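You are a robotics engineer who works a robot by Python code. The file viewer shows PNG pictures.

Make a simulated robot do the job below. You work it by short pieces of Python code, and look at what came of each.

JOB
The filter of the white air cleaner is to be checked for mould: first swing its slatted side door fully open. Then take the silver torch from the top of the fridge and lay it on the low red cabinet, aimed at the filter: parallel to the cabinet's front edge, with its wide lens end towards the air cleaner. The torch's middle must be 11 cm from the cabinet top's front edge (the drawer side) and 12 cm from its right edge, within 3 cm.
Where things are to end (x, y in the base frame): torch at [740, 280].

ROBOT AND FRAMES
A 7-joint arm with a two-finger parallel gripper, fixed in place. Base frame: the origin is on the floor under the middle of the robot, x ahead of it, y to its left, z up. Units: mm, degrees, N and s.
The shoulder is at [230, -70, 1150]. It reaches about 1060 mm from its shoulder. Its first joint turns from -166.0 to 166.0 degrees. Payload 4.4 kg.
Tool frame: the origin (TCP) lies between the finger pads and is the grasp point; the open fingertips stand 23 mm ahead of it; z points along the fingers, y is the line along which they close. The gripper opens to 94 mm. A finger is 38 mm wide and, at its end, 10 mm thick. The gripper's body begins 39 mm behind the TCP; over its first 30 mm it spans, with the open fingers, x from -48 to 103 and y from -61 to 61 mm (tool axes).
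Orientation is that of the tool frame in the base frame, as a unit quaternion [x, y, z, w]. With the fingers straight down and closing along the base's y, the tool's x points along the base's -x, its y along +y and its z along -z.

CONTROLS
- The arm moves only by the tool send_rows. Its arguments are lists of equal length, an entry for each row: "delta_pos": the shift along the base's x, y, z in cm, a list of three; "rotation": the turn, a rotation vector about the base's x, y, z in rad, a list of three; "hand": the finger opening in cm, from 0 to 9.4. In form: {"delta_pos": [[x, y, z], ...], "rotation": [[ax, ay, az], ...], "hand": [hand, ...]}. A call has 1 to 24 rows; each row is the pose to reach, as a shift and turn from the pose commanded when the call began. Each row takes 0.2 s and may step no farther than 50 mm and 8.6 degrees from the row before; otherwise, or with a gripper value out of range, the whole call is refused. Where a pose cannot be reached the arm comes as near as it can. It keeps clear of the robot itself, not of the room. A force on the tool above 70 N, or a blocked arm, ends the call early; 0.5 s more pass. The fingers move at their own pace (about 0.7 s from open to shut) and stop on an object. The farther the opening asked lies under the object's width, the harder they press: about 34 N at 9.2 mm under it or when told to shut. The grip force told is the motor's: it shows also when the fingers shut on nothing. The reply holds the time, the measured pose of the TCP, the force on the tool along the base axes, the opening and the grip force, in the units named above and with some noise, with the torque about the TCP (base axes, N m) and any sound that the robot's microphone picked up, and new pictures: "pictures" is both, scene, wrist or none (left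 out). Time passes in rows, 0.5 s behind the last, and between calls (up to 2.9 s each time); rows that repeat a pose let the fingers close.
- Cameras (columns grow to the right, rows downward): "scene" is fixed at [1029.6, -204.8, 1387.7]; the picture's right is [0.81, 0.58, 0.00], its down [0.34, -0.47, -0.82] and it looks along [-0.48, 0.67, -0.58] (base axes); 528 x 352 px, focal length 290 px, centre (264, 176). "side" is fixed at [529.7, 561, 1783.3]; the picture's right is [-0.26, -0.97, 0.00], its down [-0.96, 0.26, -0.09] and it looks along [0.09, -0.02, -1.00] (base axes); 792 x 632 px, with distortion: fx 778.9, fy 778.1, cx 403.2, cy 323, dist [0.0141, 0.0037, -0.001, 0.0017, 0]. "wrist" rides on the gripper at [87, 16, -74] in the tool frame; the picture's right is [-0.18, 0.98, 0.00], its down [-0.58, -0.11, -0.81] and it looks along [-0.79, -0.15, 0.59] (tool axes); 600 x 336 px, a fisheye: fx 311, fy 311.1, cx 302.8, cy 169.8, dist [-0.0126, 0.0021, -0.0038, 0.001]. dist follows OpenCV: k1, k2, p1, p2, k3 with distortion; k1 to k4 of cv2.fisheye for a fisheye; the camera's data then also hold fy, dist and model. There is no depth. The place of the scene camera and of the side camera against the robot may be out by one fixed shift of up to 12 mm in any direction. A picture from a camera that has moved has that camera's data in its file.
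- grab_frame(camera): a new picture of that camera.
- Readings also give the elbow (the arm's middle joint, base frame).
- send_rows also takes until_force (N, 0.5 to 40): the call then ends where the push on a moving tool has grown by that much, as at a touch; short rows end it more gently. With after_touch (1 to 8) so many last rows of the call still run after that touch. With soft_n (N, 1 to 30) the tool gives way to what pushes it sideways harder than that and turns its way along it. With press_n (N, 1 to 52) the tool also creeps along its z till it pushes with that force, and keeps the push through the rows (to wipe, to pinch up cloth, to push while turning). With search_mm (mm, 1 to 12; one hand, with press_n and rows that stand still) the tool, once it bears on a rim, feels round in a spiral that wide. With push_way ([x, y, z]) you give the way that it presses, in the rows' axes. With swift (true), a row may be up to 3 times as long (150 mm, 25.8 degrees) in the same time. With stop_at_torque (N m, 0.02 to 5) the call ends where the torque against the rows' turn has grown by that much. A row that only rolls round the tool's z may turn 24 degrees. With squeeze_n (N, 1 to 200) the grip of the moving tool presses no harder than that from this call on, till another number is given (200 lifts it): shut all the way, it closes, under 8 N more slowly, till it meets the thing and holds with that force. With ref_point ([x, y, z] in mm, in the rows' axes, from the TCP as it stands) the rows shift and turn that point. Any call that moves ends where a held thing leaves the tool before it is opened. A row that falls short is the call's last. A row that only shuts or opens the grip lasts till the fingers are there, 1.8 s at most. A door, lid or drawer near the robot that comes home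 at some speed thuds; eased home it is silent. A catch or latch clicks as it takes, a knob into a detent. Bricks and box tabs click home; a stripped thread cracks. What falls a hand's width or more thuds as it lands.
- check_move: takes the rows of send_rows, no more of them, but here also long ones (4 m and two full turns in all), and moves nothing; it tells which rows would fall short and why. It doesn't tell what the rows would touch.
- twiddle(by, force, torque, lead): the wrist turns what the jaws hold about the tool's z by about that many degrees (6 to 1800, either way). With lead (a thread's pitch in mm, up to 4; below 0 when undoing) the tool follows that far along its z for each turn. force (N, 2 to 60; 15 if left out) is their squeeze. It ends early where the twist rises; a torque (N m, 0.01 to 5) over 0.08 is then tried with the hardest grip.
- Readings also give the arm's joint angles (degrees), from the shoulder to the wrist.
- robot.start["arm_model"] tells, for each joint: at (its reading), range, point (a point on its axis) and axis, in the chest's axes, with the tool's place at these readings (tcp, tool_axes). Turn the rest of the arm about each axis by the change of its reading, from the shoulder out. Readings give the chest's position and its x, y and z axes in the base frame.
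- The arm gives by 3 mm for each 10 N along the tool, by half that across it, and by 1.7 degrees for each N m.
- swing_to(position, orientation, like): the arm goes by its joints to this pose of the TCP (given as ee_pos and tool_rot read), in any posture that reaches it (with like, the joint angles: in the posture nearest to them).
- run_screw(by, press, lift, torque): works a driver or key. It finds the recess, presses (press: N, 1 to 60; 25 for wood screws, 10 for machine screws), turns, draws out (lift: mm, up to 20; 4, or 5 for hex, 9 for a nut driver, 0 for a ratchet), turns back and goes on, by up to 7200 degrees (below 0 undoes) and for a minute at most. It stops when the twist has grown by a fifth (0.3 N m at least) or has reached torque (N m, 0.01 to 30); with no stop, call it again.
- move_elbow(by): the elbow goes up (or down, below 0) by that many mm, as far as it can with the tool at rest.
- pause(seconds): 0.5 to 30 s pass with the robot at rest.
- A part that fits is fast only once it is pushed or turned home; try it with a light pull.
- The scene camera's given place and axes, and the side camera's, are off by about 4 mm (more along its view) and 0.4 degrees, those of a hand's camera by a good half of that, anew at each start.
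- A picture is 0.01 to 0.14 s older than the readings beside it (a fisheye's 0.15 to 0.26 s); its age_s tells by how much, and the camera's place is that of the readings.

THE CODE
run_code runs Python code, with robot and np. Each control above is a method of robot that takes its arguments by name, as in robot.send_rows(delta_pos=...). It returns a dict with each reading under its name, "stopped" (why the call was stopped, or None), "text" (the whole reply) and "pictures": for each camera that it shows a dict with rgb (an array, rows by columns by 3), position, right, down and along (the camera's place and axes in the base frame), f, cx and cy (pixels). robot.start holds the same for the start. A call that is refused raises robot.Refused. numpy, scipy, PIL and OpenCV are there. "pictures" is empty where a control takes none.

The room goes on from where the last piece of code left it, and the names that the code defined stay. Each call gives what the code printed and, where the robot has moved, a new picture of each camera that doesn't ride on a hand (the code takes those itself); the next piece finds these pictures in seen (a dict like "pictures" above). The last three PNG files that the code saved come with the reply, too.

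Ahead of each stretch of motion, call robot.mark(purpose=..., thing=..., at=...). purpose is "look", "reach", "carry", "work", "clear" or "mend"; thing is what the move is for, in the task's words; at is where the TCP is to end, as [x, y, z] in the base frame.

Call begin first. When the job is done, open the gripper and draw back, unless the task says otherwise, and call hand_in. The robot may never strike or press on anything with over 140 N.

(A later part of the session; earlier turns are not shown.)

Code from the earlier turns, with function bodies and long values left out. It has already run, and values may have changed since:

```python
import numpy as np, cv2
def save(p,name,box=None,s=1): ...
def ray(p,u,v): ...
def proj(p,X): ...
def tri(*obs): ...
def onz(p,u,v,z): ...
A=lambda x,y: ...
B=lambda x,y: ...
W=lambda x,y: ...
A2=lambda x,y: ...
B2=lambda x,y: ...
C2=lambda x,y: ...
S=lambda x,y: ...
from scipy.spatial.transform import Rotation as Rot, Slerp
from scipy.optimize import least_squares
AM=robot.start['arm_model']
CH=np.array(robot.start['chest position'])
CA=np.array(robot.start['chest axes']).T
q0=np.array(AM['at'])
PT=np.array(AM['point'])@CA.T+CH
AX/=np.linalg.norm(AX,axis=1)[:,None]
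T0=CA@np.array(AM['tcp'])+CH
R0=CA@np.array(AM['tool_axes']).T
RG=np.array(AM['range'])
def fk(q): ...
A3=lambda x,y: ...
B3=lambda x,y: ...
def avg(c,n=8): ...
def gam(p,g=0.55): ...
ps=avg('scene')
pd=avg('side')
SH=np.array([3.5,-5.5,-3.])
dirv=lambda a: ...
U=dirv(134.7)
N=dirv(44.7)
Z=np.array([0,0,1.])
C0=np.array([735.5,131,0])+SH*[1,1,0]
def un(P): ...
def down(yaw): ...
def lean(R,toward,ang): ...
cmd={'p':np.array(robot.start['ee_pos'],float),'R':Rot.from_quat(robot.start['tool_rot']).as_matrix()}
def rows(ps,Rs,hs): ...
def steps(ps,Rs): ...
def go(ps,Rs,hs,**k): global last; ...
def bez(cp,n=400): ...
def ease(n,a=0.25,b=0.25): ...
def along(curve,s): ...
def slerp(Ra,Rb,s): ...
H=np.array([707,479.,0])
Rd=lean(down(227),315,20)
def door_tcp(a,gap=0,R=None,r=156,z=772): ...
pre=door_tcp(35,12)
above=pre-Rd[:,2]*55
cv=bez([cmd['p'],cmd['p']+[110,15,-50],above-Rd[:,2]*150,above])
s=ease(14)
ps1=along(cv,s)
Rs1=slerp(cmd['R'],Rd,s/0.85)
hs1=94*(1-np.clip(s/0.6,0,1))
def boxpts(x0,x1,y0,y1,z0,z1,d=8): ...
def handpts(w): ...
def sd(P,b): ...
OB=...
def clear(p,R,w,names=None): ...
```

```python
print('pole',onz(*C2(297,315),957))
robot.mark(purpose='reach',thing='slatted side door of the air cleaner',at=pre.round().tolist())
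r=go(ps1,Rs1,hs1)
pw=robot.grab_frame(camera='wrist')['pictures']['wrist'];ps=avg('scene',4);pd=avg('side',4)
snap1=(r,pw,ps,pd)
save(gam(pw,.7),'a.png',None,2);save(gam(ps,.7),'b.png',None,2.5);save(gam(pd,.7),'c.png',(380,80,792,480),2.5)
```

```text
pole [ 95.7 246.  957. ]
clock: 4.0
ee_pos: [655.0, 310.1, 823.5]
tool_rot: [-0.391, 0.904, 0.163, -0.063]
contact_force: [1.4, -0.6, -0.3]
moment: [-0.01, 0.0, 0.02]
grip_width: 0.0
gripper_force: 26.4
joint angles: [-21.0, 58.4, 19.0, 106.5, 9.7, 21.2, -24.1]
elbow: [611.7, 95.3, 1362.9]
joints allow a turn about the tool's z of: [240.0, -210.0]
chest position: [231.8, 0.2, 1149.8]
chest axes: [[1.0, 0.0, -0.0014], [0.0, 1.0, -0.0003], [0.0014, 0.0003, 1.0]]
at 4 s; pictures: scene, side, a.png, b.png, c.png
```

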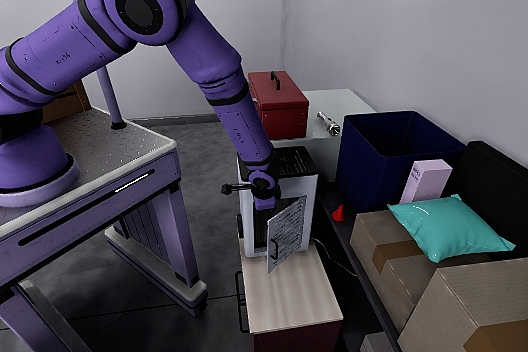

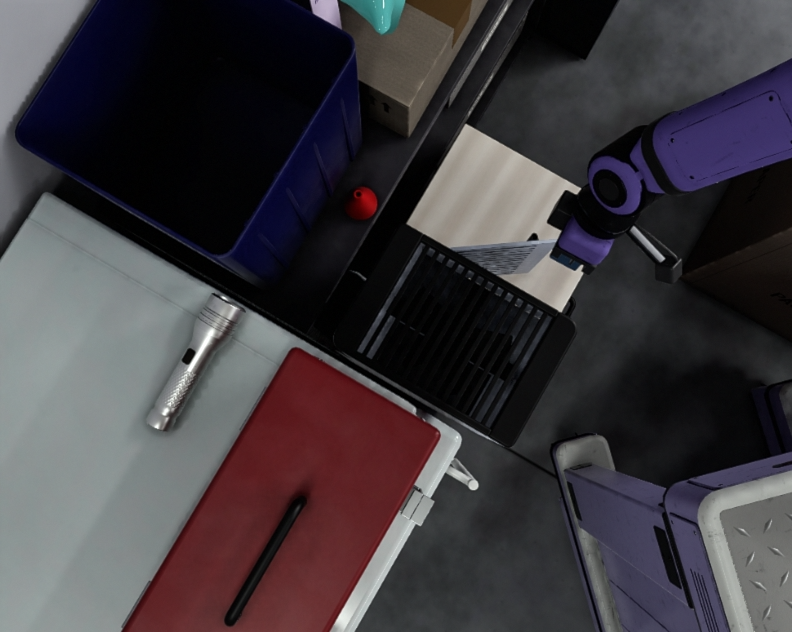

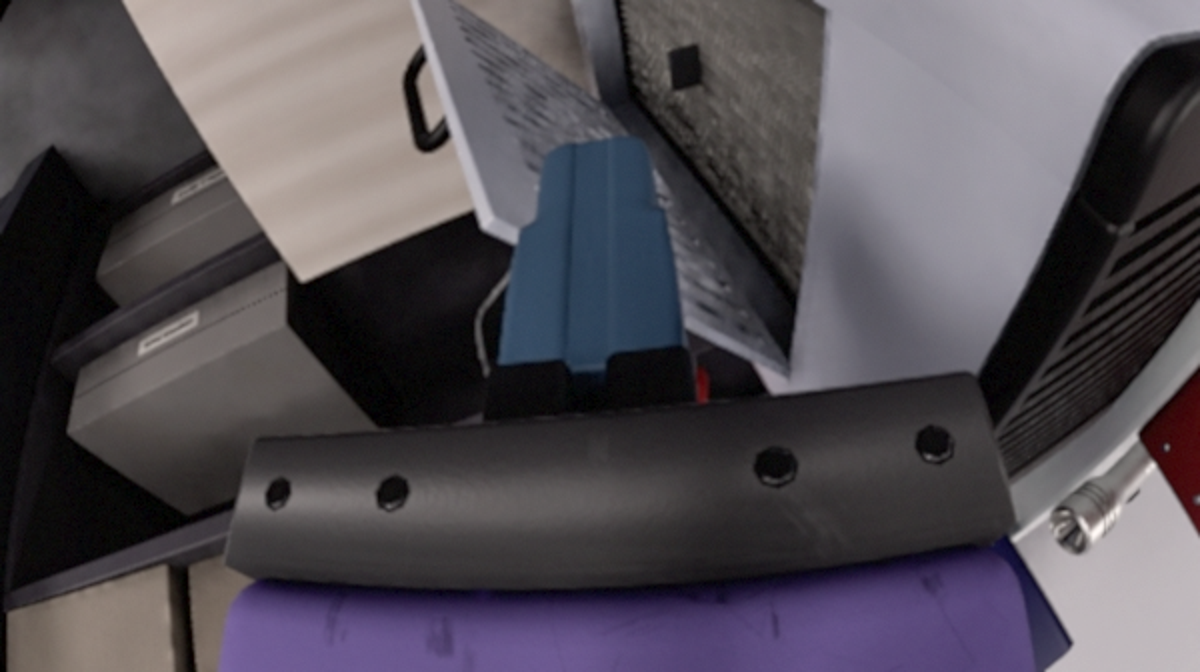

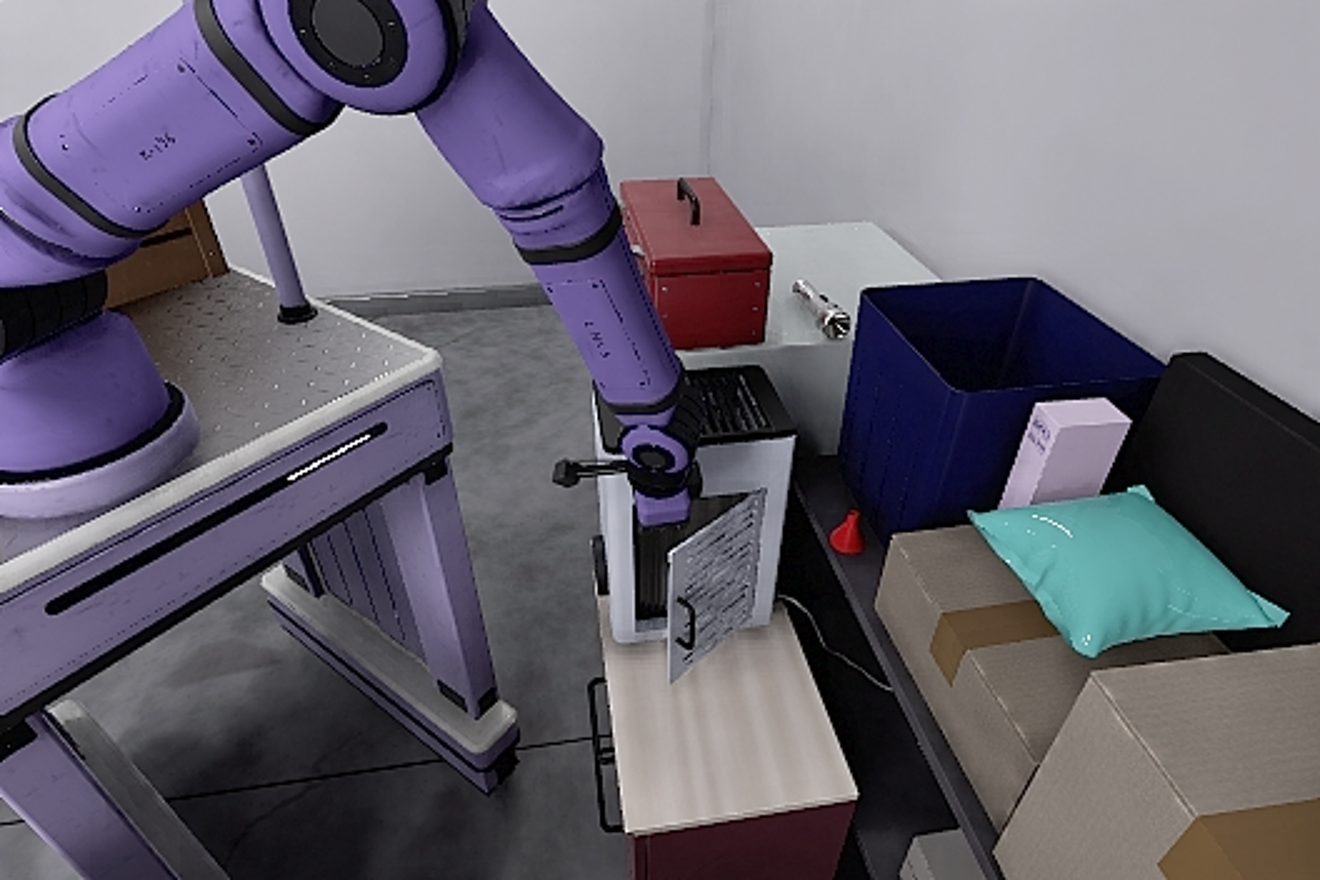

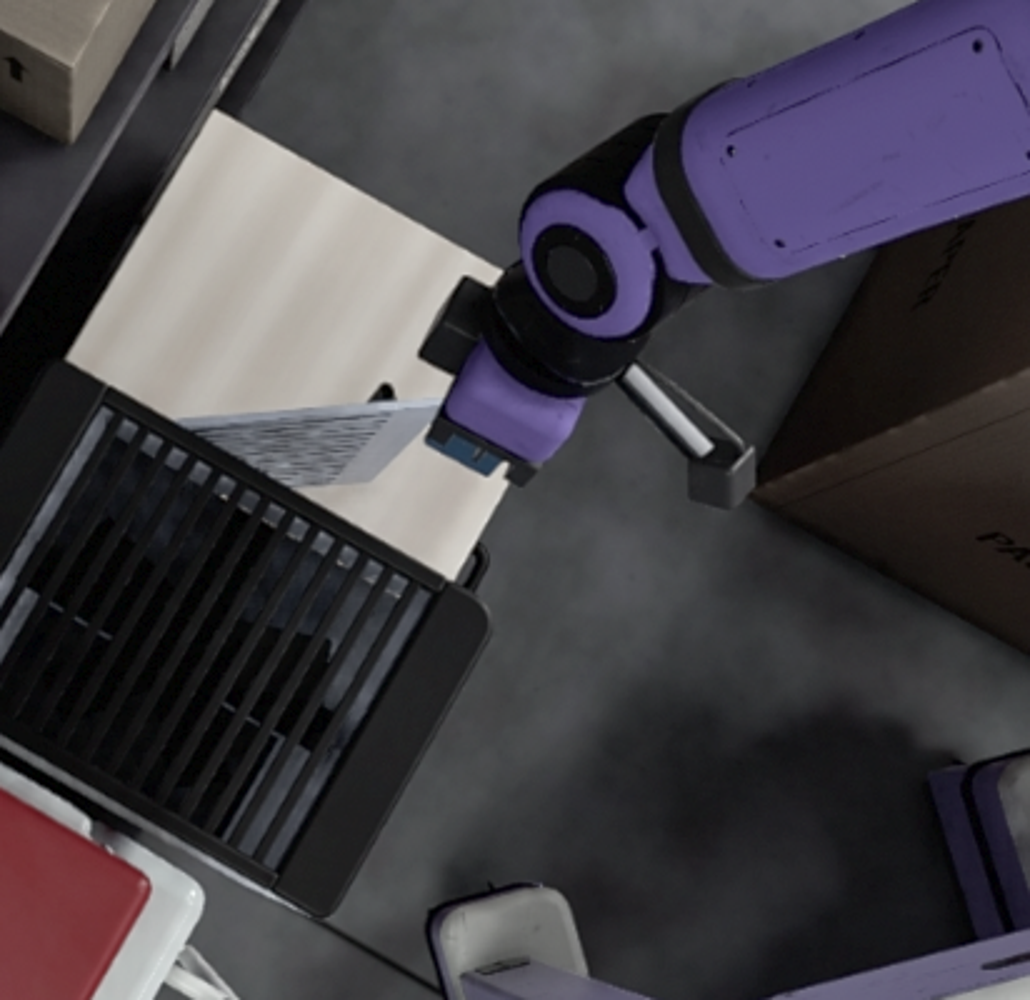

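```python
def fix(p):
    q=dict(p);q['position']=np.array(p['position'])+SH;return q
Ps=fix(P_scene);Pd=fix(P_side)
f=lambda o:((Ps if o[0] is P_scene else Pd),o[1],o[2])
W1=lambda x,y:(snap1[1],(x+.5)/2-.5,(y+.5)/2-.5)
print('free top',tri(f(A(340,457)),f(B(716,521)),W1(489,226)),onz(*W1(489,226),777))
print('hinge top',tri(f(A(524,328)),W1(785,372)),onz(*W1(785,372),777))
print('cab BR',tri(f(A(716,939)),f(B(345,54)),W1(303,282)),onz(*W1(303,282),493))
print('lens',tri(f(A2(768,528)),f(B2(596,212)),W1(1068,529)))
print('lens proj',proj(snap1[1],np.array([680.6,722.8,917.3])+SH)*2)
```

```text
free top (array([675.4, 308.3, 776.8]), [0.4, 0.9, 1.1]) [674.4 308.9 777. ]
hinge top (array([704.8, 481. , 773.6]), [1.4, 1.4]) [701.5 471.8 777. ]
cab BR (array([949.8, 335.5, 491.3]), [0.9, 2.1, 2.8]) [947.5 337.7 493. ]
lens (array([682.4, 719.6, 910.6]), [2.4, 2.8, 3.5])
lens proj [[1066.16410027  538.97624052]]
at 4 s; pictures: none, as the robot has not moved
```

```python
H=np.array([705.5,479,0]);pre=door_tcp(35,11)
s=ease(4,.4,.4)
r=go([cmd['p']+(pre-cmd['p'])*x for x in s],[Rd]*4,0)
if not r['stopped'] and np.linalg.norm(r['contact_force'])<4:
    angs=list(np.linspace(37,85,8))+list(85+1.4*np.arange(1,17))
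    robot.mark(purpose='work',thing='slatted side door of the air cleaner',at=door_tcp(angs[-1]).round().tolist())
    r=go([door_tcp(a) for a in angs],[Rd]*24,0,until_force=5)
pw=robot.grab_frame(camera='wrist')['pictures']['wrist'];ps=avg('scene',4);pd=avg('side',4)
snap2=(r,pw,ps,pd)
print(un(r['ee_pos']))
save(gam(pw,.7),'a.png',None,2);save(gam(ps,.7),'b.png',(200,130,400,352),4.5);save(gam(pd,.7),'c.png',(300,60,700,460),2.5)
```

```text
clock: 5.3
ee_pos: [641.3, 321.0, 773.5]
tool_rot: [-0.391, 0.904, 0.163, -0.063]
contact_force: [-0.8, 0.3, 0.5]
moment: [-0.02, 0.01, 0.03]
grip_width: 0.0
gripper_force: 26.5
joint angles: [-22.8, 64.2, 18.7, 104.3, 9.5, 17.4, -24.0]
elbow: [630.8, 111.0, 1318.1]
joints allow a turn about the tool's z of: [240.0, -210.0]
chest position: [231.8, 0.2, 1149.8]
chest axes: [[1.0, -0.0001, -0.0015], [0.0001, 1.0, -0.0004], [0.0015, 0.0004, 1.0]]
clock: 14.9
ee_pos: [835.2, 380.5, 772.9]
tool_rot: [-0.391, 0.904, 0.162, -0.063]
contact_force: [-3.1, -2.9, 0.2]
moment: [-0.02, 0.05, 0.08]
grip_width: 0.0
gripper_force: 26.8
joint angles: [-24.4, 76.5, 15.3, 63.7, 6.2, 46.0, -22.6]
elbow: [649.7, 131.2, 1217.3]
joints allow a turn about the tool's z of: [220.0, -180.0]
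chest position: [231.3, 1.0, 1149.8]
chest axes: [[1.0, 0.0, -0.0015], [0.0, 1.0, -0.0004], [0.0015, 0.0004, 1.0]]
[113.58729543 247.7445586  772.9       ]
at 15 s; pictures: scene, side, a.png, b.png, c.png
```

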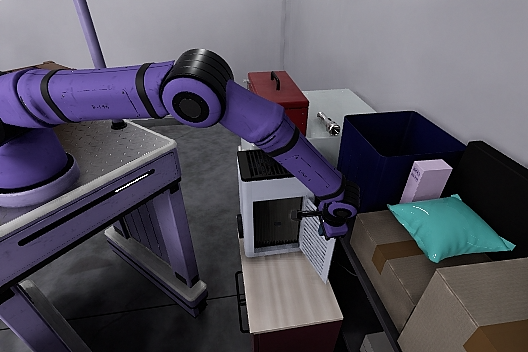

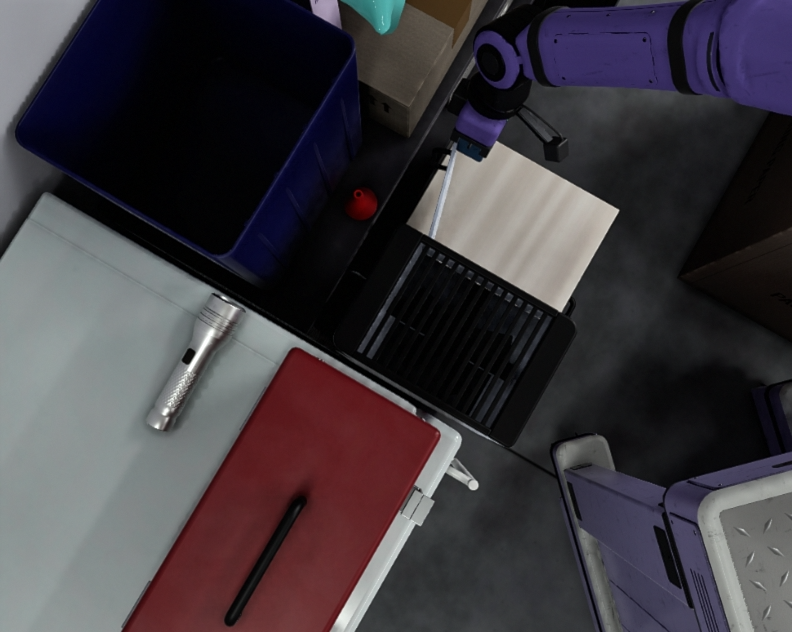

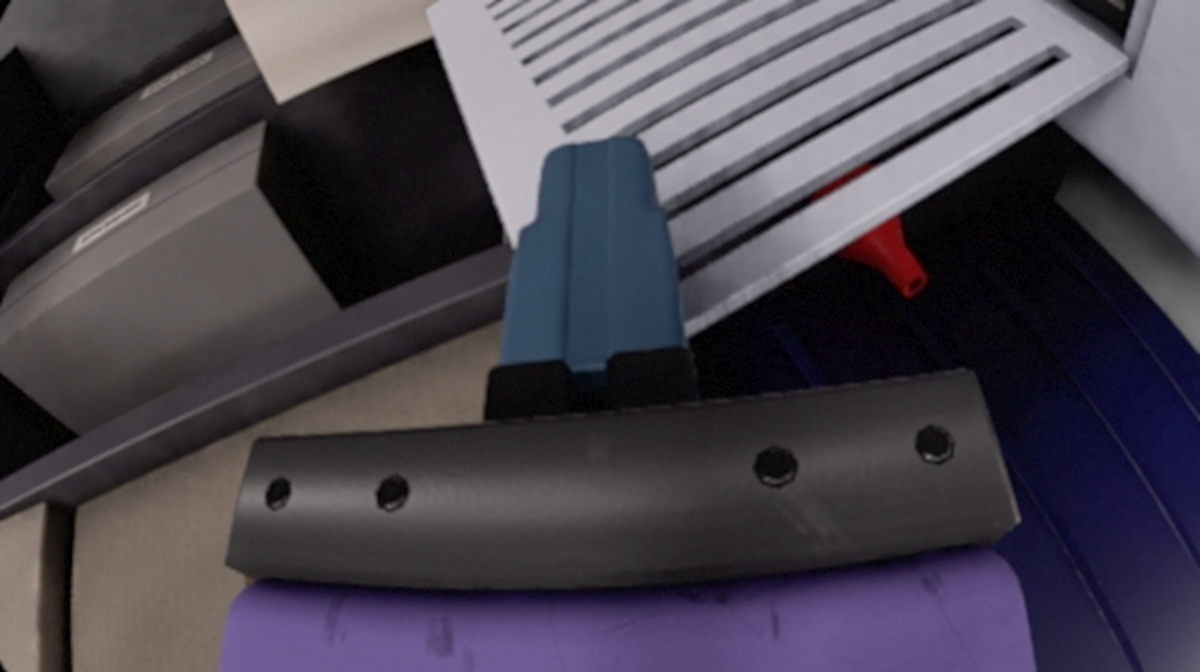

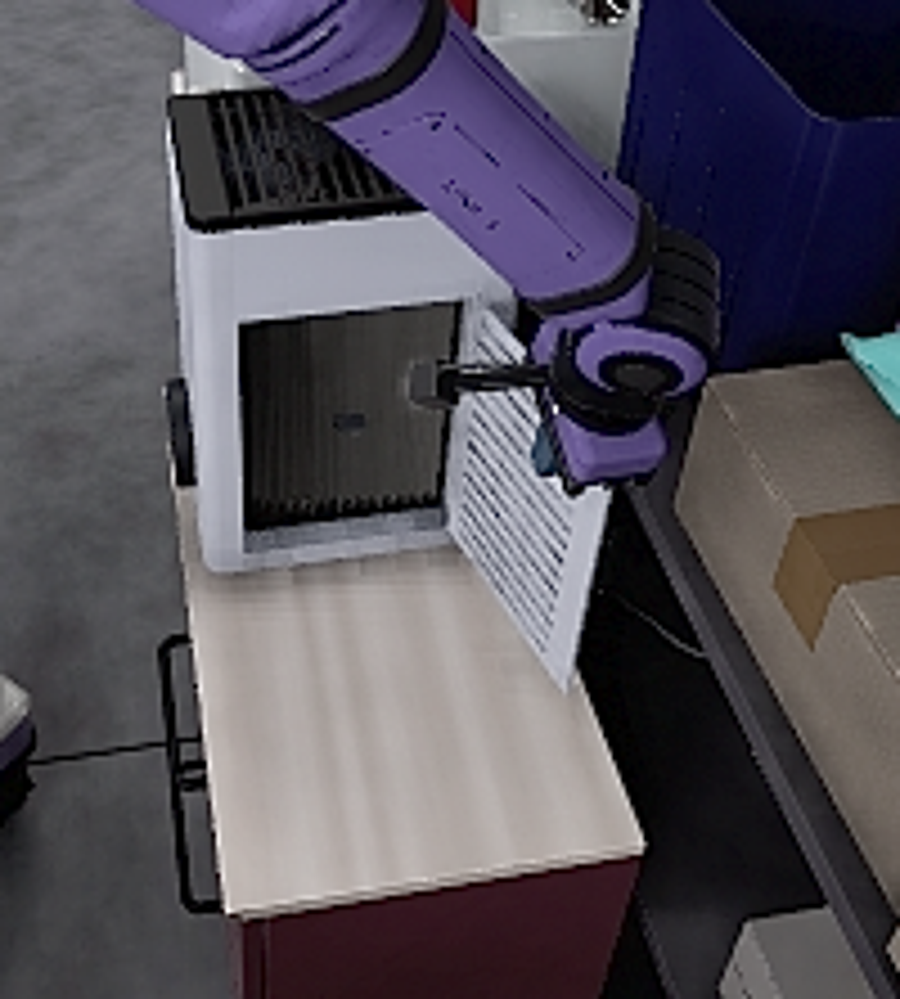

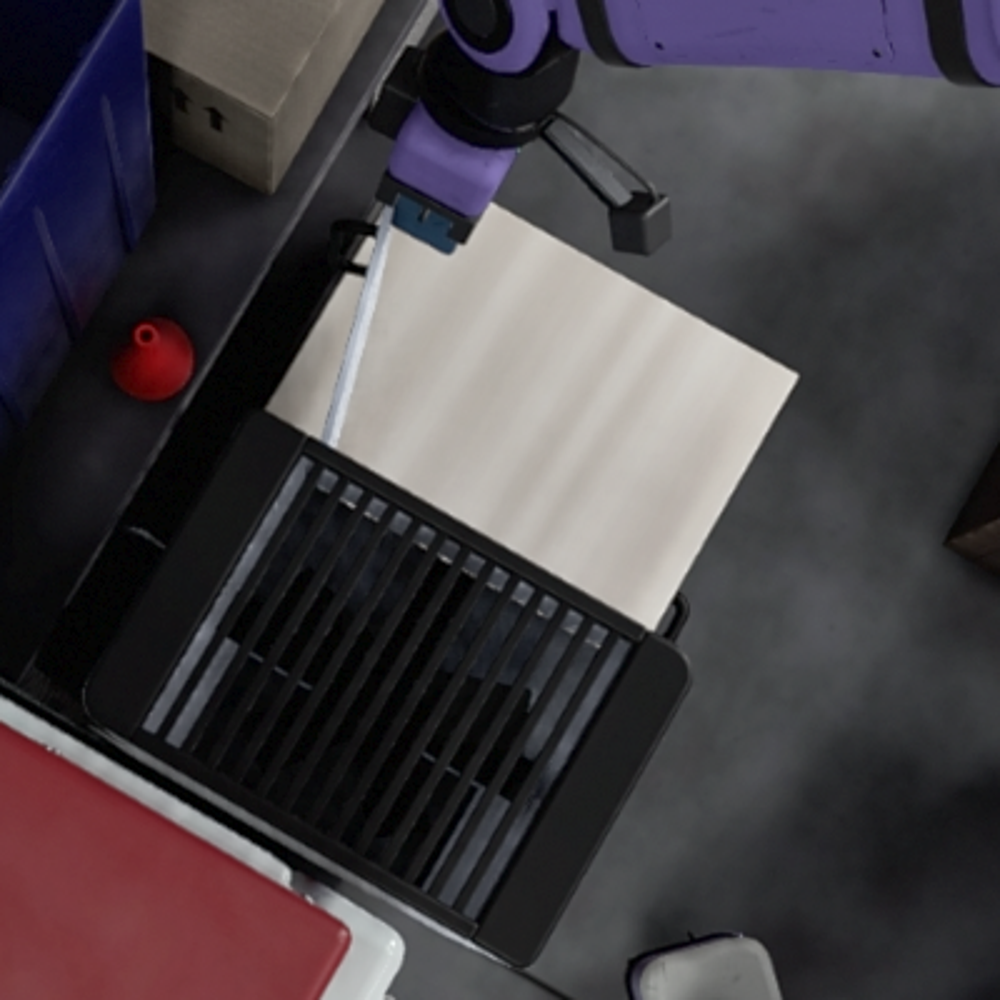

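```python
B4=lambda x,y:(Pd,300+(x+.5)/2.5-.5,60+(y+.5)/2.5-.5)
a,b=onz(*B4(333,440),777),onz(*B4(388,210),777);print(a,b,np.degrees(np.arctan2(*(b-a)[[1,0]]))%360-224.7)
print(np.mean([robot.grab_frame(camera='scene').get('contact_force',[0,0,0]) for _ in range(6)],0))
angs=107.4+0.7*np.arange(1,12)
print(clear(door_tcp(angs[-1]),Rd,0))
robot.mark(purpose='work',thing='slatted side door of the air cleaner',at=door_tcp(angs[-1]).round().tolist())
r=go([door_tcp(a) for a in angs],[Rd]*len(angs),0,until_force=4)
print(r['stopped'])
pw=robot.grab_frame(camera='wrist')['pictures']['wrist'];ps=avg('scene',4);pd=avg('side',4)
snap3=(r,pw,ps,pd)
print(un(r['ee_pos']))
save(gam(pw,.7),'a.png',None,2);save(gam(ps,.7),'b.png',(200,130,400,352),4.5);save(gam(pd,.7),'c.png',(300,60,700,460),2.5)
```

```text
[723.7 464.3 777. ] [835.1 404.1 777. ] 106.9134354713209
[0. 0. 0.]
{'cleaner': 113, 'toolbox': 306, 'tbhandle': 449, 'bin': 71, 'box': 17, 'pillow': 52, 'fridge': 288, 'cab': 253, 'shelf': 56}
clock: 15.9
ee_pos: [835.9, 379.8, 772.7]
tool_rot: [-0.392, 0.903, 0.163, -0.063]
contact_force: [-0.5, -0.8, 0.8]
moment: [-0.02, 0.01, 0.01]
grip_width: 0.0
gripper_force: 26.8
joint angles: [-24.4, 76.6, 15.3, 63.4, 6.2, 46.3, -22.7]
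elbow: [644.3, 128.8, 1215.6]
joints allow a turn about the tool's z of: [220.0, -180.0]
chest position: [231.4, 1.2, 1149.7]
chest axes: [[1.0, 0.0001, -0.0016], [-0.0001, 1.0, -0.0004], [0.0016, 0.0004, 1.0]]
stopped in row 2: the force on the tool changed by as much as was asked; the commanded pose now lies on the row's line, as far along as the tool got
stopped in row 2: the force on the tool changed by as much as was asked; the commanded pose now lies on the row's line, as far along as the tool got
[112.5973595  247.74974194 772.7       ]
at 16 s; pictures: scene, side, a.png, b.png, c.png
```

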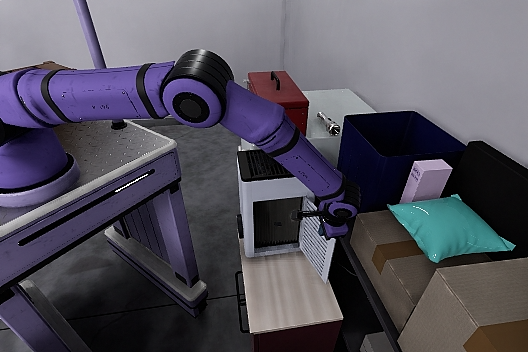

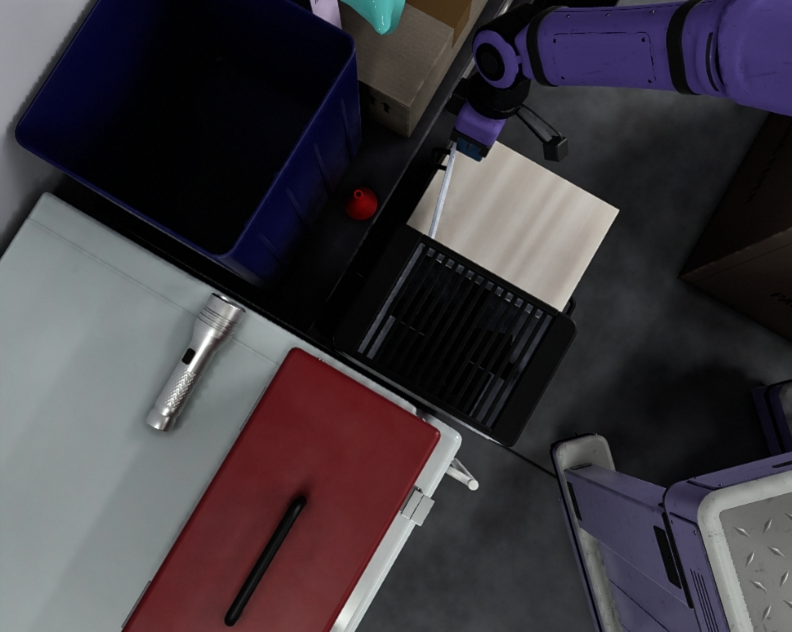

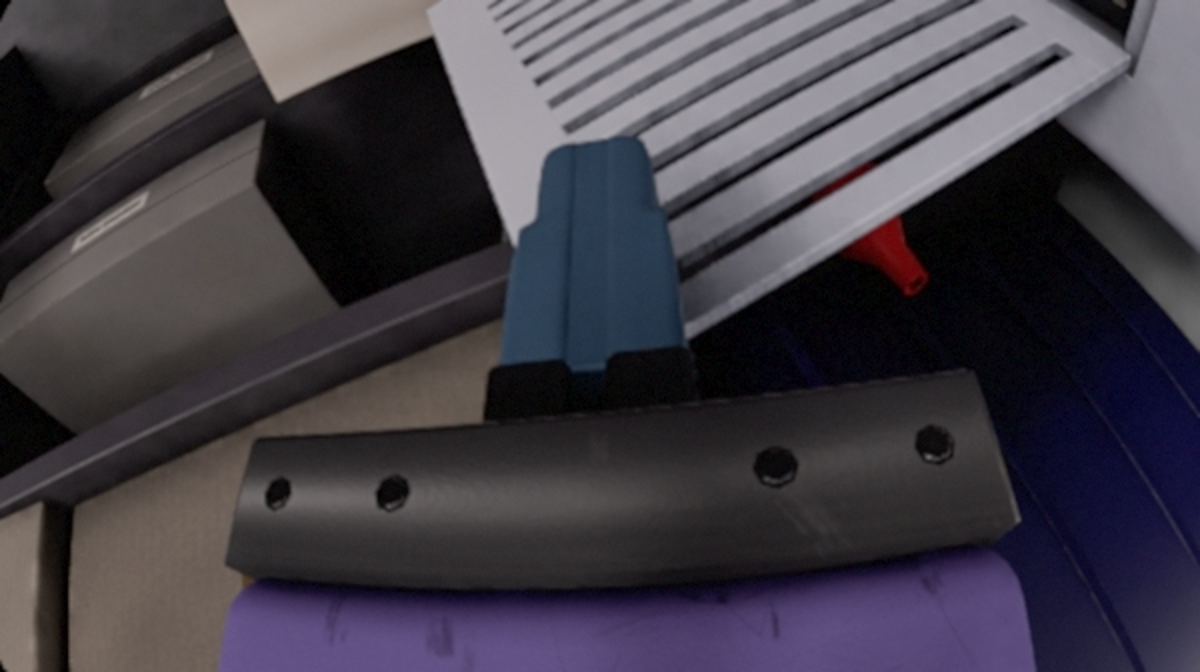

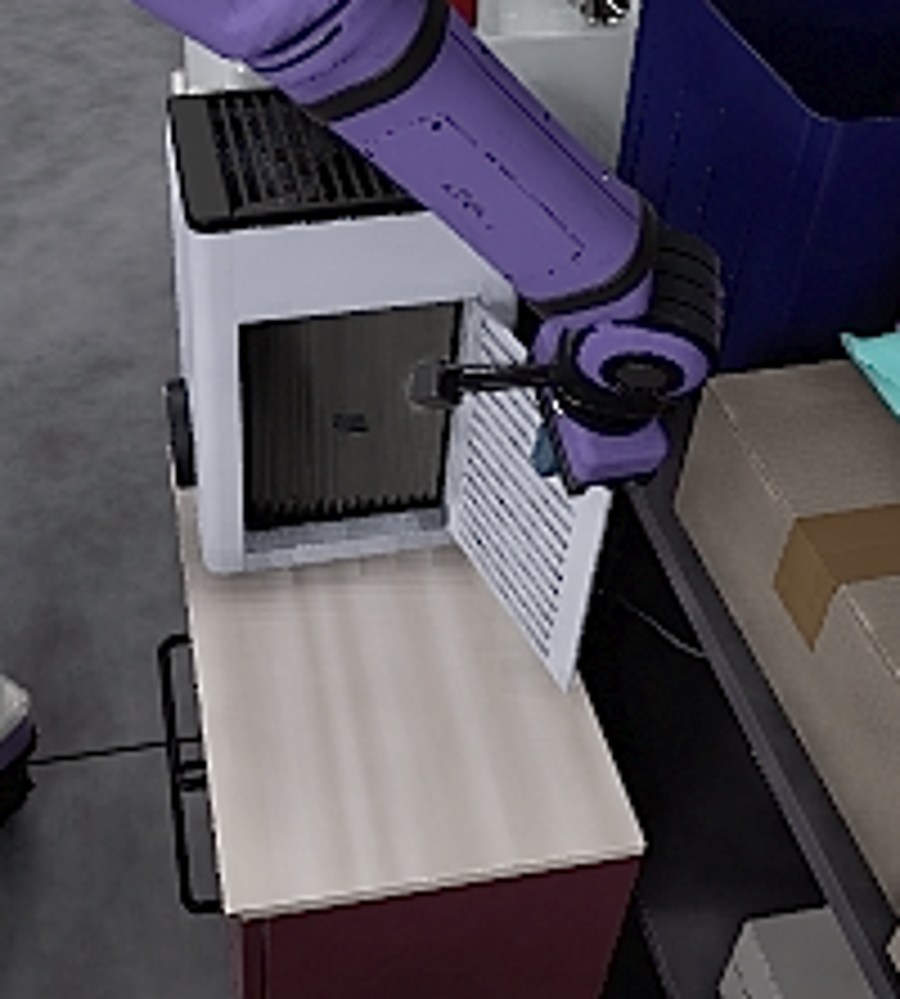

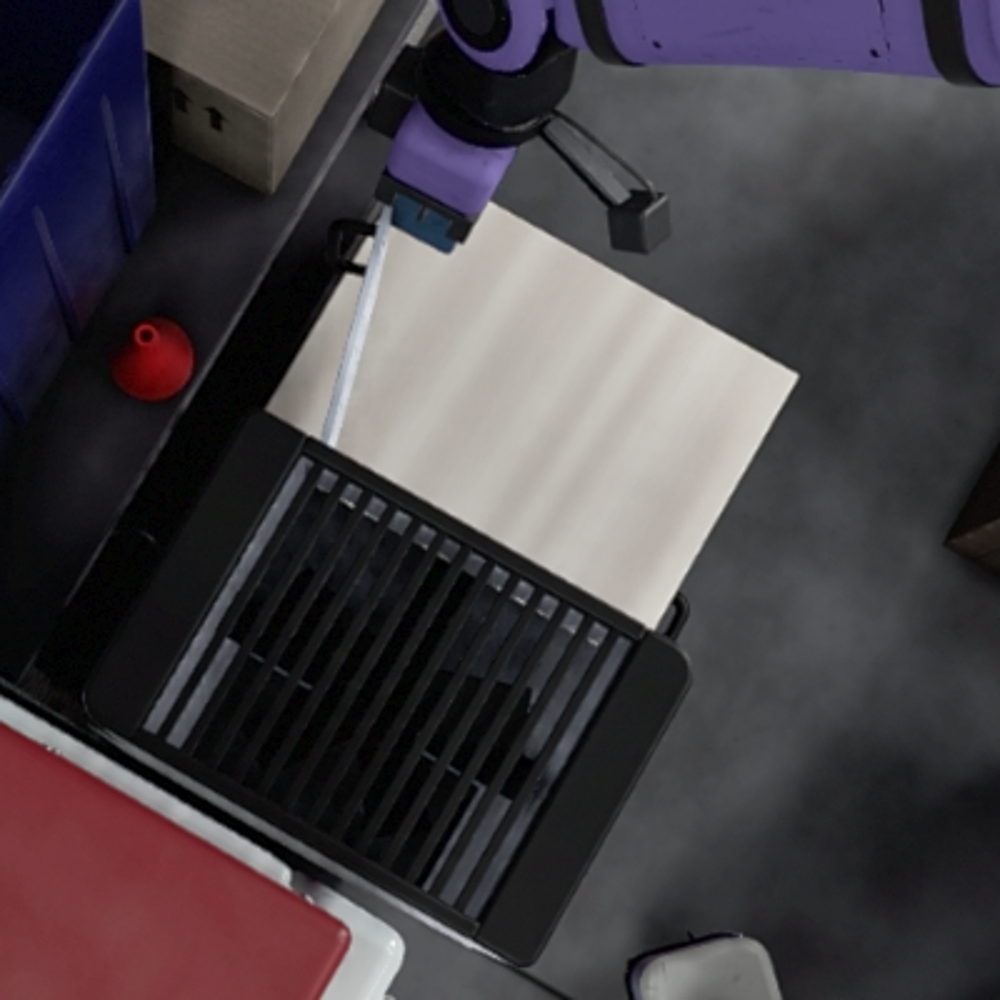

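```python
save(gam(avg('side',8),.45),'a.png',(405,120,485,200),11)
LENS=np.array([683.3,718,913.]);TAIL=np.array([569.3,827.2,908.5]);TA=(TAIL-LENS)/np.linalg.norm(TAIL-LENS);print(np.linalg.norm(TAIL-LENS),un(LENS),un(TAIL))
tyaw=np.degrees(np.arctan2(TA[1],TA[0]));print(tyaw)
def ik(p,R,qs,j3=None):
    def res(q):
        t,Q,_,_=fk(q);return np.r_[t-p,200*Rot.from_matrix(Q@R.T).as_rotvec(),0.05*(q[2]-(qs[2] if j3 is None else j3)),0.002*(q-qs)]
    lo=RG[:,0].copy();lo[3]=12
    o=least_squares(res,np.clip(qs,lo+.1,RG[:,1]-.1),bounds=(lo,RG[:,1]));return o.x,np.linalg.norm(o.fun[:6])
def handpts(w):
    return np.vstack([boxpts(-19,19,w/2,w/2+11,-20,23),boxpts(-19,19,-w/2-11,-w/2,-20,23),boxpts(-21,21,w/2,w/2+15,-45,-20),boxpts(-21,21,-w/2-15,-w/2,-45,-20),boxpts(-26,26,-56,56,-92,-39),boxpts(-48,-26,-18,18,-92,-50),boxpts(72,105,-2,34,-98,-56),boxpts(30,90,-8,24,-108,-85),boxpts(-30,30,-30,30,-140,-92)])
def armclear(q,names):
    t,Q,P,Ax=fk(q);w=P[5];d=(P[4]-w)/np.linalg.norm(P[4]-w)
    S=[(w+Ax[5]*k,34) for k in(-14,0,14)]+[(w+d*k,43) for k in np.arange(55,280,12)]+[(P[4]+(P[3]-P[4])*k,55) for k in np.linspace(0,1,6)]
    C=np.array([s[0] for s in S]);r=np.array([s[1] for s in S])
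    return {k:round(float((sd(C,OB[k])-r).min())) for k in names}
def graspR(phi,th,flip=False):
    R=down(tyaw+(180 if flip else 0))
    R=lean(R,tyaw+180,phi)
    return lean(R,tyaw+90,th)
qs=np.array([-65,85,0,30,0,50,110.])
for sg in (75,100):
  for phi in (0,10,20,30,40):
    for th in (10,15,20,25):
        R=graspR(phi,th);p=LENS+TA*sg+Z*0-R[:,2]*10
        wd=np.linalg.norm(p-R[:,2]*177-PT[1])
        if wd>884: print(sg,phi,th,'wd',wd.round());continue
        q,e=ik(p,R,qs)
        print(sg,phi,th,'wd',wd.round(),q.round(),round(e,1),clear(p,R,55,['toolbox','bin','fridge']),armclear(q,['toolbox','bin']))
```

```text
157.92685015538052 [460.32777322 377.16983072 913.        ] [618.13407188 372.94939225 908.5       ]
136.23197740263973
75 0 10 wd 901.0
75 0 15 wd 886.0
75 0 20 wd 872.0 [-66.  80.  -0.  30.  -8.  51. 114.] 0.0 {'toolbox': 14, 'bin': 62, 'fridge': -7} {'toolbox': 28, 'bin': 119}
75 0 25 wd 858.0 [-66.  76.  -0.  39. -13.  42. 118.] 0.0 {'toolbox': 8, 'bin': 63, 'fridge': -9} {'toolbox': 15, 'bin': 122}
75 10 10 wd 892.0
75 10 15 wd 877.0 [-64.  82.   0.  26.   6.  55. 103.] 0.0 {'toolbox': 21, 'bin': 47, 'fridge': -7} {'toolbox': 31, 'bin': 94}
75 10 20 wd 863.0 [-64.  77.   0.  36.   5.  44. 103.] 0.0 {'toolbox': 13, 'bin': 49, 'fridge': -9} {'toolbox': 30, 'bin': 97}
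75 10 25 wd 849.0 [-64.  75.   0.  43.   4.  35. 103.] 0.0 {'toolbox': 7, 'bin': 51, 'fridge': -12} {'toolbox': 17, 'bin': 100}
75 20 10 wd 885.0
75 20 15 wd 871.0 [-61.  80.   0.  31.  20.  51.  92.] 0.0 {'toolbox': 21, 'bin': 30, 'fridge': -9} {'toolbox': 26, 'bin': 72}
75 20 20 wd 857.0 [-62.  76.   0.  39.  21.  42.  89.] 0.0 {'toolbox': 14, 'bin': 33, 'fridge': -12} {'toolbox': 25, 'bin': 75}
75 20 25 wd 844.0 [-62.  74.   0.  46.  24.  33.  85.] 0.0 {'toolbox': 7, 'bin': 36, 'fridge': -14} {'toolbox': 11, 'bin': 80}
75 30 10 wd 881.0 [-59.  86.   0.  20.  31.  61.  88.] 0.0 {'toolbox': 30, 'bin': 17, 'fridge': -8} {'toolbox': 24, 'bin': 48}
75 30 15 wd 868.0 [-60.  80.   0.  33.  34.  51.  81.] 0.0 {'toolbox': 23, 'bin': 17, 'fridge': -11} {'toolbox': 23, 'bin': 52}
75 30 20 wd 855.0 [-60.  77.   0.  40.  38.  43.  75.] 0.0 {'toolbox': 16, 'bin': 19, 'fridge': -14} {'toolbox': 21, 'bin': 57}
75 30 25 wd 843.0 [-60.  75.   0.  46.  42.  36.  67.] 0.0 {'toolbox': 9, 'bin': 22, 'fridge': -16} {'toolbox': 14, 'bin': 63}
75 40 10 wd 881.0 [-58.  86.   0.  21.  43.  62.  80.] 0.0 {'toolbox': 32, 'bin': 7, 'fridge': -10} {'toolbox': 30, 'bin': 28}
75 40 15 wd 869.0 [-58.  82.   0.  32.  47.  54.  71.] 0.0 {'toolbox': 25, 'bin': 7, 'fridge': -13} {'toolbox': 28, 'bin': 33}
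75 40 20 wd 858.0 [-58.  79.   0.  39.  51.  47.  63.] 0.0 {'toolbox': 18, 'bin': 7, 'fridge': -15} {'toolbox': 26, 'bin': 39}
75 40 25 wd 847.0 [-58.  77.   0.  44.  57.  42.  54.] 0.0 {'toolbox': 13, 'bin': 10, 'fridge': -18} {'toolbox': 24, 'bin': 46}
100 0 10 wd 909.0
100 0 15 wd 895.0
100 0 20 wd 881.0 [-67.  84.  -0.  21.  -9.  56. 115.] 0.0 {'toolbox': 13, 'bin': 87, 'fridge': -7} {'toolbox': 25, 'bin': 135}
100 0 25 wd 867.0 [-68.  79.  -0.  33. -13.  45. 119.] 0.0 {'toolbox': 7, 'bin': 87, 'fridge': -10} {'toolbox': 14, 'bin': 138}
100 10 10 wd 899.0
100 10 15 wd 885.0
100 10 20 wd 871.0 [-65.  80.   0.  31.   4.  47. 105.] 0.0 {'toolbox': 13, 'bin': 73, 'fridge': -10} {'toolbox': 28, 'bin': 110}
100 10 25 wd 857.0 [-66.  76.   0.  39.   2.  37. 106.] 0.0 {'toolbox': 6, 'bin': 75, 'fridge': -13} {'toolbox': 16, 'bin': 113}
100 20 10 wd 892.0
100 20 15 wd 878.0 [-63.  83.   0.  25.  19.  54.  96.] 0.0 {'toolbox': 21, 'bin': 55, 'fridge': -10} {'toolbox': 22, 'bin': 81}
100 20 20 wd 864.0 [-63.  78.   0.  35.  20.  43.  92.] 0.0 {'toolbox': 13, 'bin': 56, 'fridge': -13} {'toolbox': 22, 'bin': 84}
100 20 25 wd 851.0 [-64.  76.   0.  42.  21.  34.  88.] 0.0 {'toolbox': 7, 'bin': 58, 'fridge': -15} {'toolbox': 11, 'bin': 89}
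100 30 10 wd 887.0
100 30 15 wd 874.0 [-61.  82.   0.  28.  33.  52.  84.] 0.0 {'toolbox': 22, 'bin': 42, 'fridge': -12} {'toolbox': 13, 'bin': 56}
100 30 20 wd 862.0 [-61.  79.   0.  37.  36.  43.  78.] 0.0 {'toolbox': 15, 'bin': 43, 'fridge': -15} {'toolbox': 11, 'bin': 60}
100 30 25 wd 850.0 [-62.  76.   0.  43.  40.  36.  71.] 0.0 {'toolbox': 9, 'bin': 44, 'fridge': -17} {'toolbox': 5, 'bin': 66}
100 40 10 wd 886.0
100 40 15 wd 874.0 [-59.  84.   0.  28.  46.  54.  75.] 0.0 {'toolbox': 24, 'bin': 26, 'fridge': -13} {'toolbox': 9, 'bin': 33}
100 40 20 wd 863.0 [-60.  80.   0.  36.  50.  47.  66.] 0.0 {'toolbox': 18, 'bin': 27, 'fridge': -16} {'toolbox': 7, 'bin': 39}
100 40 25 wd 853.0 [-60.  78.   0.  42.  56.  42.  57.] 0.0 {'toolbox': 12, 'bin': 30, 'fridge': -18} {'toolbox': 5, 'bin': 46}
at 16 s; pictures: a.png
```

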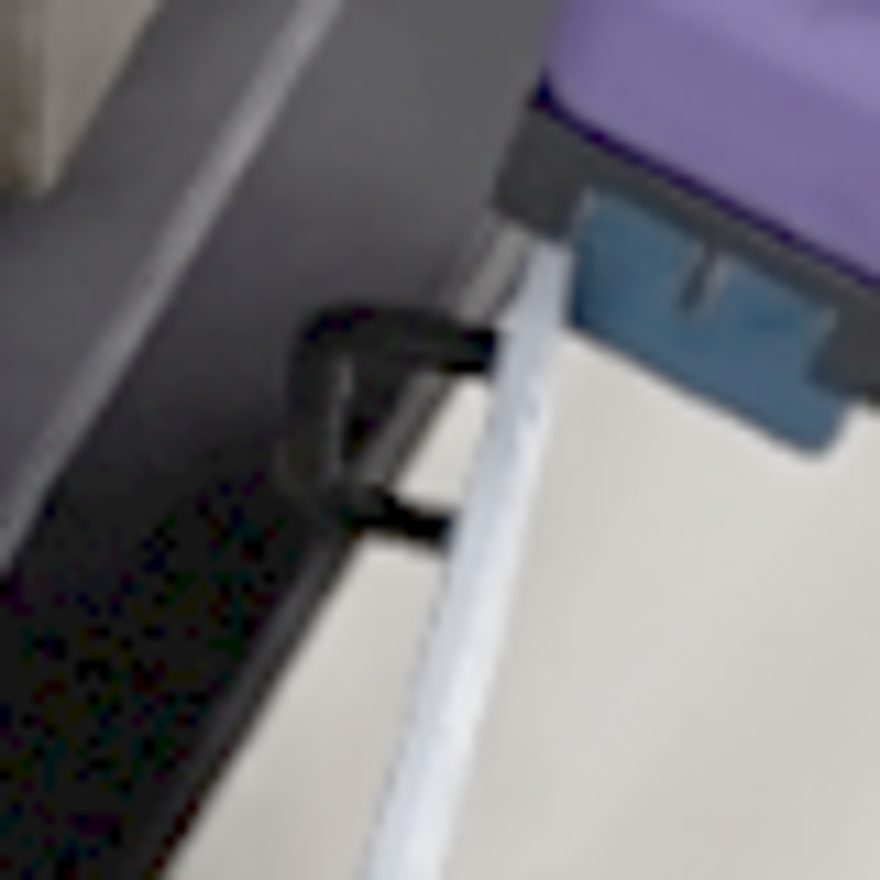

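```python
print('toolbox back edge',un(onz(Pd,289,352,1031)),un(onz(Pd,225,459,1031)),un(onz(Pd,122,631,1031)))
print('fridge edge', tri((Ps,225+867/7,55+237/7),(Ps,225+867/7,55+237/7+.001)) if False else '')
# fridge top height: near top edge seen by both cameras
for z in (886,890,894,898):
    print(z,un(onz(*f(A2(680,577)),z)).round(1),un(onz(*f(A2(450,597)),z)).round(1),'|',un(onz(*f(B2(800,305)),z)).round(1),un(onz(*f(B2(400,68)),z)).round(1),'| tb base',un(onz(*f(A2(565,575)),z)).round(1))
print(cmd['p'],last['ee_pos'])
Rg=graspR(5,19.5);sg=103
G=LENS+TA*sg;pg=G-Rg[:,2]*17
print(pg,np.linalg.norm(pg-Rg[:,2]*177-PT[1]),clear(pg,Rg,42))
hov=pg+Z*50
def UN(u,n,z): return C0+U*u+N*n+Z*z
p0=cmd['p'].copy();R0d=cmd['R'].copy()
cv=bez([p0,p0-N*45+Z*130,UN(170,250,1060),UN(440,340,1090),hov+Z*95,hov])
s=ease(20,.2,.25);ps2=along(cv,s);Rs2=slerp(R0d,Rg,(s-.07)/.75);hs2=42*np.clip((s-.12)/.3,0,1)
print(steps(ps2,Rs2))
q=np.array(last['joint angles'])
for p,R,h in zip(ps2,Rs2,hs2):
    q,e=ik(p,R,q,10)
    print(un(p).round(),q.round(),round(e,1),round(np.linalg.norm(p-R[:,2]*177-PT[1])),clear(p,R,h,['cleaner','toolbox','bin','box']),armclear(q,['toolbox','bin']))
print(robot.check_move(**rows(list(ps2)+[pg],Rs2+[Rg],list(hs2)+[42]))['text'])
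```

```text
toolbox back edge [ 470.17155569  271.97006862 1031.        ] [ 588.25973135  271.9174479  1031.        ] [ 771.33198062  271.8781265  1031.        ]
fridge edge 
886 [465.7 335.4 886. ] [463.3 210.6 886. ] | [454.2 332.4 886. ] [453.8 441.2 886. ] | tb base [477.6 276.1 886. ]
890 [458.4 332.5 890. ] [456.  208.7 890. ] | [454.3 331.7 890. ] [453.8 439.9 890. ] | tb base [470.2 273.7 890. ]
894 [451.2 329.6 894. ] [448.8 206.7 894. ] | [454.2 330.9 894. ] [453.8 438.7 894. ] | tb base [462.7 271.2 894. ]
898 [443.8 326.6 898. ] [441.5 204.9 898. ] | [454.2 330.  898. ] [453.8 437.4 898. ] | tb base [455.4 268.9 898. ]
[835.9 379.8 772.7] [835.9, 379.8, 772.7]
[606.10859591 784.11301743 926.02902266] 874.7577402894599 {'cleaner': 115, 'toolbox': 11, 'tbhandle': 91, 'bin': 83, 'box': 409, 'pillow': 405, 'fridge': 0, 'cab': 414, 'shelf': 226}
(np.float64(42.59854593173431), np.float64(7.59195639741042))
[113. 246. 779.] [-27.  75.  10.  64.  13.  47. -27.] 0.0 791 {'cleaner': 119, 'toolbox': 311, 'bin': 94, 'box': 41} {'toolbox': 358, 'bin': 121}
[113. 241. 795.] [-27.  73.  10.  67.  14.  46. -27.] 0.0 782 {'cleaner': 119, 'toolbox': 308, 'bin': 98, 'box': 50} {'toolbox': 358, 'bin': 124}
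[116. 236. 821.] [-27.  70.  10.  70.  14.  46. -26.] 0.0 770 {'cleaner': 116, 'toolbox': 303, 'bin': 103, 'box': 70} {'toolbox': 358, 'bin': 128}
[125. 233. 858.] [-27.  65.  10.  74.  16.  44. -20.] 0.0 753 {'cleaner': 115, 'toolbox': 293, 'bin': 105, 'box': 85} {'toolbox': 350, 'bin': 137}
[141. 235. 897.] [-28.  61.  10.  78.  18.  43. -12.] 0.0 739 {'cleaner': 105, 'toolbox': 275, 'bin': 101, 'box': 100} {'toolbox': 335, 'bin': 149}
[164. 241. 933.] [-30.  57.  10.  80.  19.  42.  -3.] 0.0 731 {'cleaner': 90, 'toolbox': 248, 'bin': 95, 'box': 121} {'toolbox': 316, 'bin': 163}
[192. 250. 963.] [-32.  55.  10.  80.  18.  40.   7.] 0.0 727 {'cleaner': 92, 'toolbox': 208, 'bin': 93, 'box': 146} {'toolbox': 294, 'bin': 178}
[224. 261. 989.] [-35.  53.  10.  80.  17.  39.  19.] 0.0 729 {'cleaner': 102, 'toolbox': 168, 'bin': 84, 'box': 173} {'toolbox': 271, 'bin': 192}
[ 259.  273. 1010.] [-38.  52.  10.  79.  15.  38.  31.] 0.0 734 {'cleaner': 109, 'toolbox': 130, 'bin': 70, 'box': 202} {'toolbox': 246, 'bin': 203}
[ 296.  286. 1027.] [-41.  51.  10.  77.  11.  38.  45.] 0.0 743 {'cleaner': 124, 'toolbox': 100, 'bin': 62, 'box': 234} {'toolbox': 222, 'bin': 212}
[ 334.  299. 1040.] [-45.  52.  10.  74.   6.  38.  59.] 0.0 755 {'cleaner': 138, 'toolbox': 82, 'bin': 58, 'box': 267} {'toolbox': 199, 'bin': 218}
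[ 373.  312. 1049.] [-48.  53.  10.  70.   1.  39.  74.] 0.0 771 {'cleaner': 149, 'toolbox': 74, 'bin': 57, 'box': 301} {'toolbox': 179, 'bin': 221}
[ 414.  325. 1054.] [-52.  55.  10.  64.  -4.  41.  88.] 0.0 790 {'cleaner': 156, 'toolbox': 39, 'bin': 57, 'box': 336} {'toolbox': 164, 'bin': 221}
[ 454.  338. 1054.] [-55.  58.  10.  58.  -9.  44. 102.] 0.0 812 {'cleaner': 160, 'toolbox': 35, 'bin': 55, 'box': 370} {'toolbox': 155, 'bin': 218}
[ 495.  350. 1048.] [-59.  63.  10.  49. -12.  49. 111.] 0.0 835 {'cleaner': 161, 'toolbox': 35, 'bin': 69, 'box': 403} {'toolbox': 148, 'bin': 212}
[ 529.  360. 1034.] [-62.  68.  10.  41. -13.  52. 113.] 0.0 854 {'cleaner': 162, 'toolbox': 29, 'bin': 92, 'box': 427} {'toolbox': 135, 'bin': 204}
[ 551.  366. 1015.] [-63.  72.  10.  34. -13.  54. 113.] 0.0 867 {'cleaner': 160, 'toolbox': 25, 'bin': 105, 'box': 439} {'toolbox': 117, 'bin': 193}
[559. 368. 995.] [-64.  75.  10.  30. -14.  55. 114.] 0.0 872 {'cleaner': 154, 'toolbox': 21, 'bin': 99, 'box': 437} {'toolbox': 98, 'bin': 179}
[561. 369. 981.] [-64.  77.  10.  29. -14.  55. 114.] 0.0 873 {'cleaner': 148, 'toolbox': 17, 'bin': 94, 'box': 432} {'toolbox': 85, 'bin': 169}
[562. 369. 976.] [-64.  77.  10.  29. -14.  54. 114.] 0.0 873 {'cleaner': 145, 'toolbox': 15, 'bin': 92, 'box': 430} {'toolbox': 80, 'bin': 165}
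every row is in reach
at 16 s; pictures: scene, side
```

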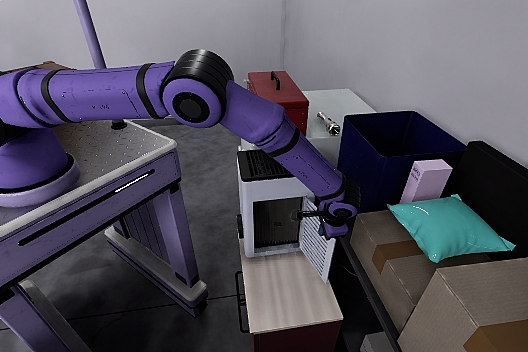

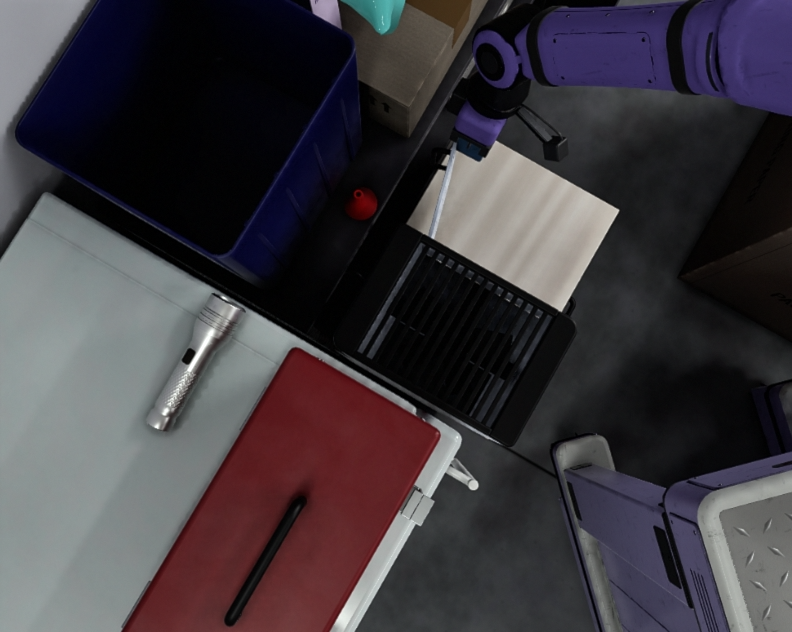

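```python
Rg=graspR(5,18.5);pg=G-Rg[:,2]*17;hov=pg+Z*55
print(np.linalg.norm(pg-Rg[:,2]*177-PT[1]),clear(pg,Rg,42),clear(hov,Rg,42))
cv=bez([p0,p0-N*45+Z*130,UN(170,250,1060),UN(440,345,1090),hov+Z*90,hov])
s=ease(20,.2,.25);ps2=along(cv,s);Rs2=slerp(R0d,Rg,(s-.07)/.75);hs2=42*np.clip((s-.12)/.3,0,1)
chk=robot.check_move(**rows(list(ps2)+[pg],Rs2+[Rg],list(hs2)+[42]))['text'];print(chk,steps(ps2,Rs2))
if 'every row is in reach' in chk:
    robot.mark(purpose='reach',thing='silver torch',at=pg.round().tolist())
    r=go(ps2,Rs2,hs2)
    pw=avg('wrist',4);ps=avg('scene',4);pd=avg('side',4)
    snap4=(r,pw,ps,pd)
    save(gam(pw,.8),'a.png',None,2);save(gam(ps,.7),'b.png',(235,20,385,160),7);save(gam(pd,.7),'c.png',(90,250,390,550),3.5)
```

```text
877.6692781923522 {'cleaner': 116, 'toolbox': 13, 'tbhandle': 92, 'bin': 83, 'box': 410, 'pillow': 405, 'fridge': 1, 'cab': 415, 'shelf': 226} {'cleaner': 148, 'toolbox': 19, 'tbhandle': 86, 'bin': 94, 'box': 433, 'pillow': 417, 'fridge': 56, 'cab': 468, 'shelf': 276}
every row is in reach (np.float64(42.42992126819295), np.float64(7.596957296117042))
clock: 20.9
ee_pos: [605.5, 783.9, 981.5]
tool_rot: [0.36, 0.918, 0.164, 0.019]
contact_force: [0.0, -0.1, -0.1]
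moment: [0.03, 0.0, 0.01]
grip_width: 41.7
gripper_force: 0.0
joint angles: [-71.1, 77.3, -19.9, 28.6, 20.3, 56.6, 104.1]
elbow: [394.5, 364.6, 1215.6]
joints allow a turn about the tool's z of: [70.0, -290.0]
chest position: [230.8, 1.4, 1148.0]
chest axes: [[1.0, 0.0, -0.0012], [0.0, 1.0, -0.0011], [0.0012, 0.0011, 1.0]]
at 21 s; pictures: scene, side, a.png, b.png, c.png
```

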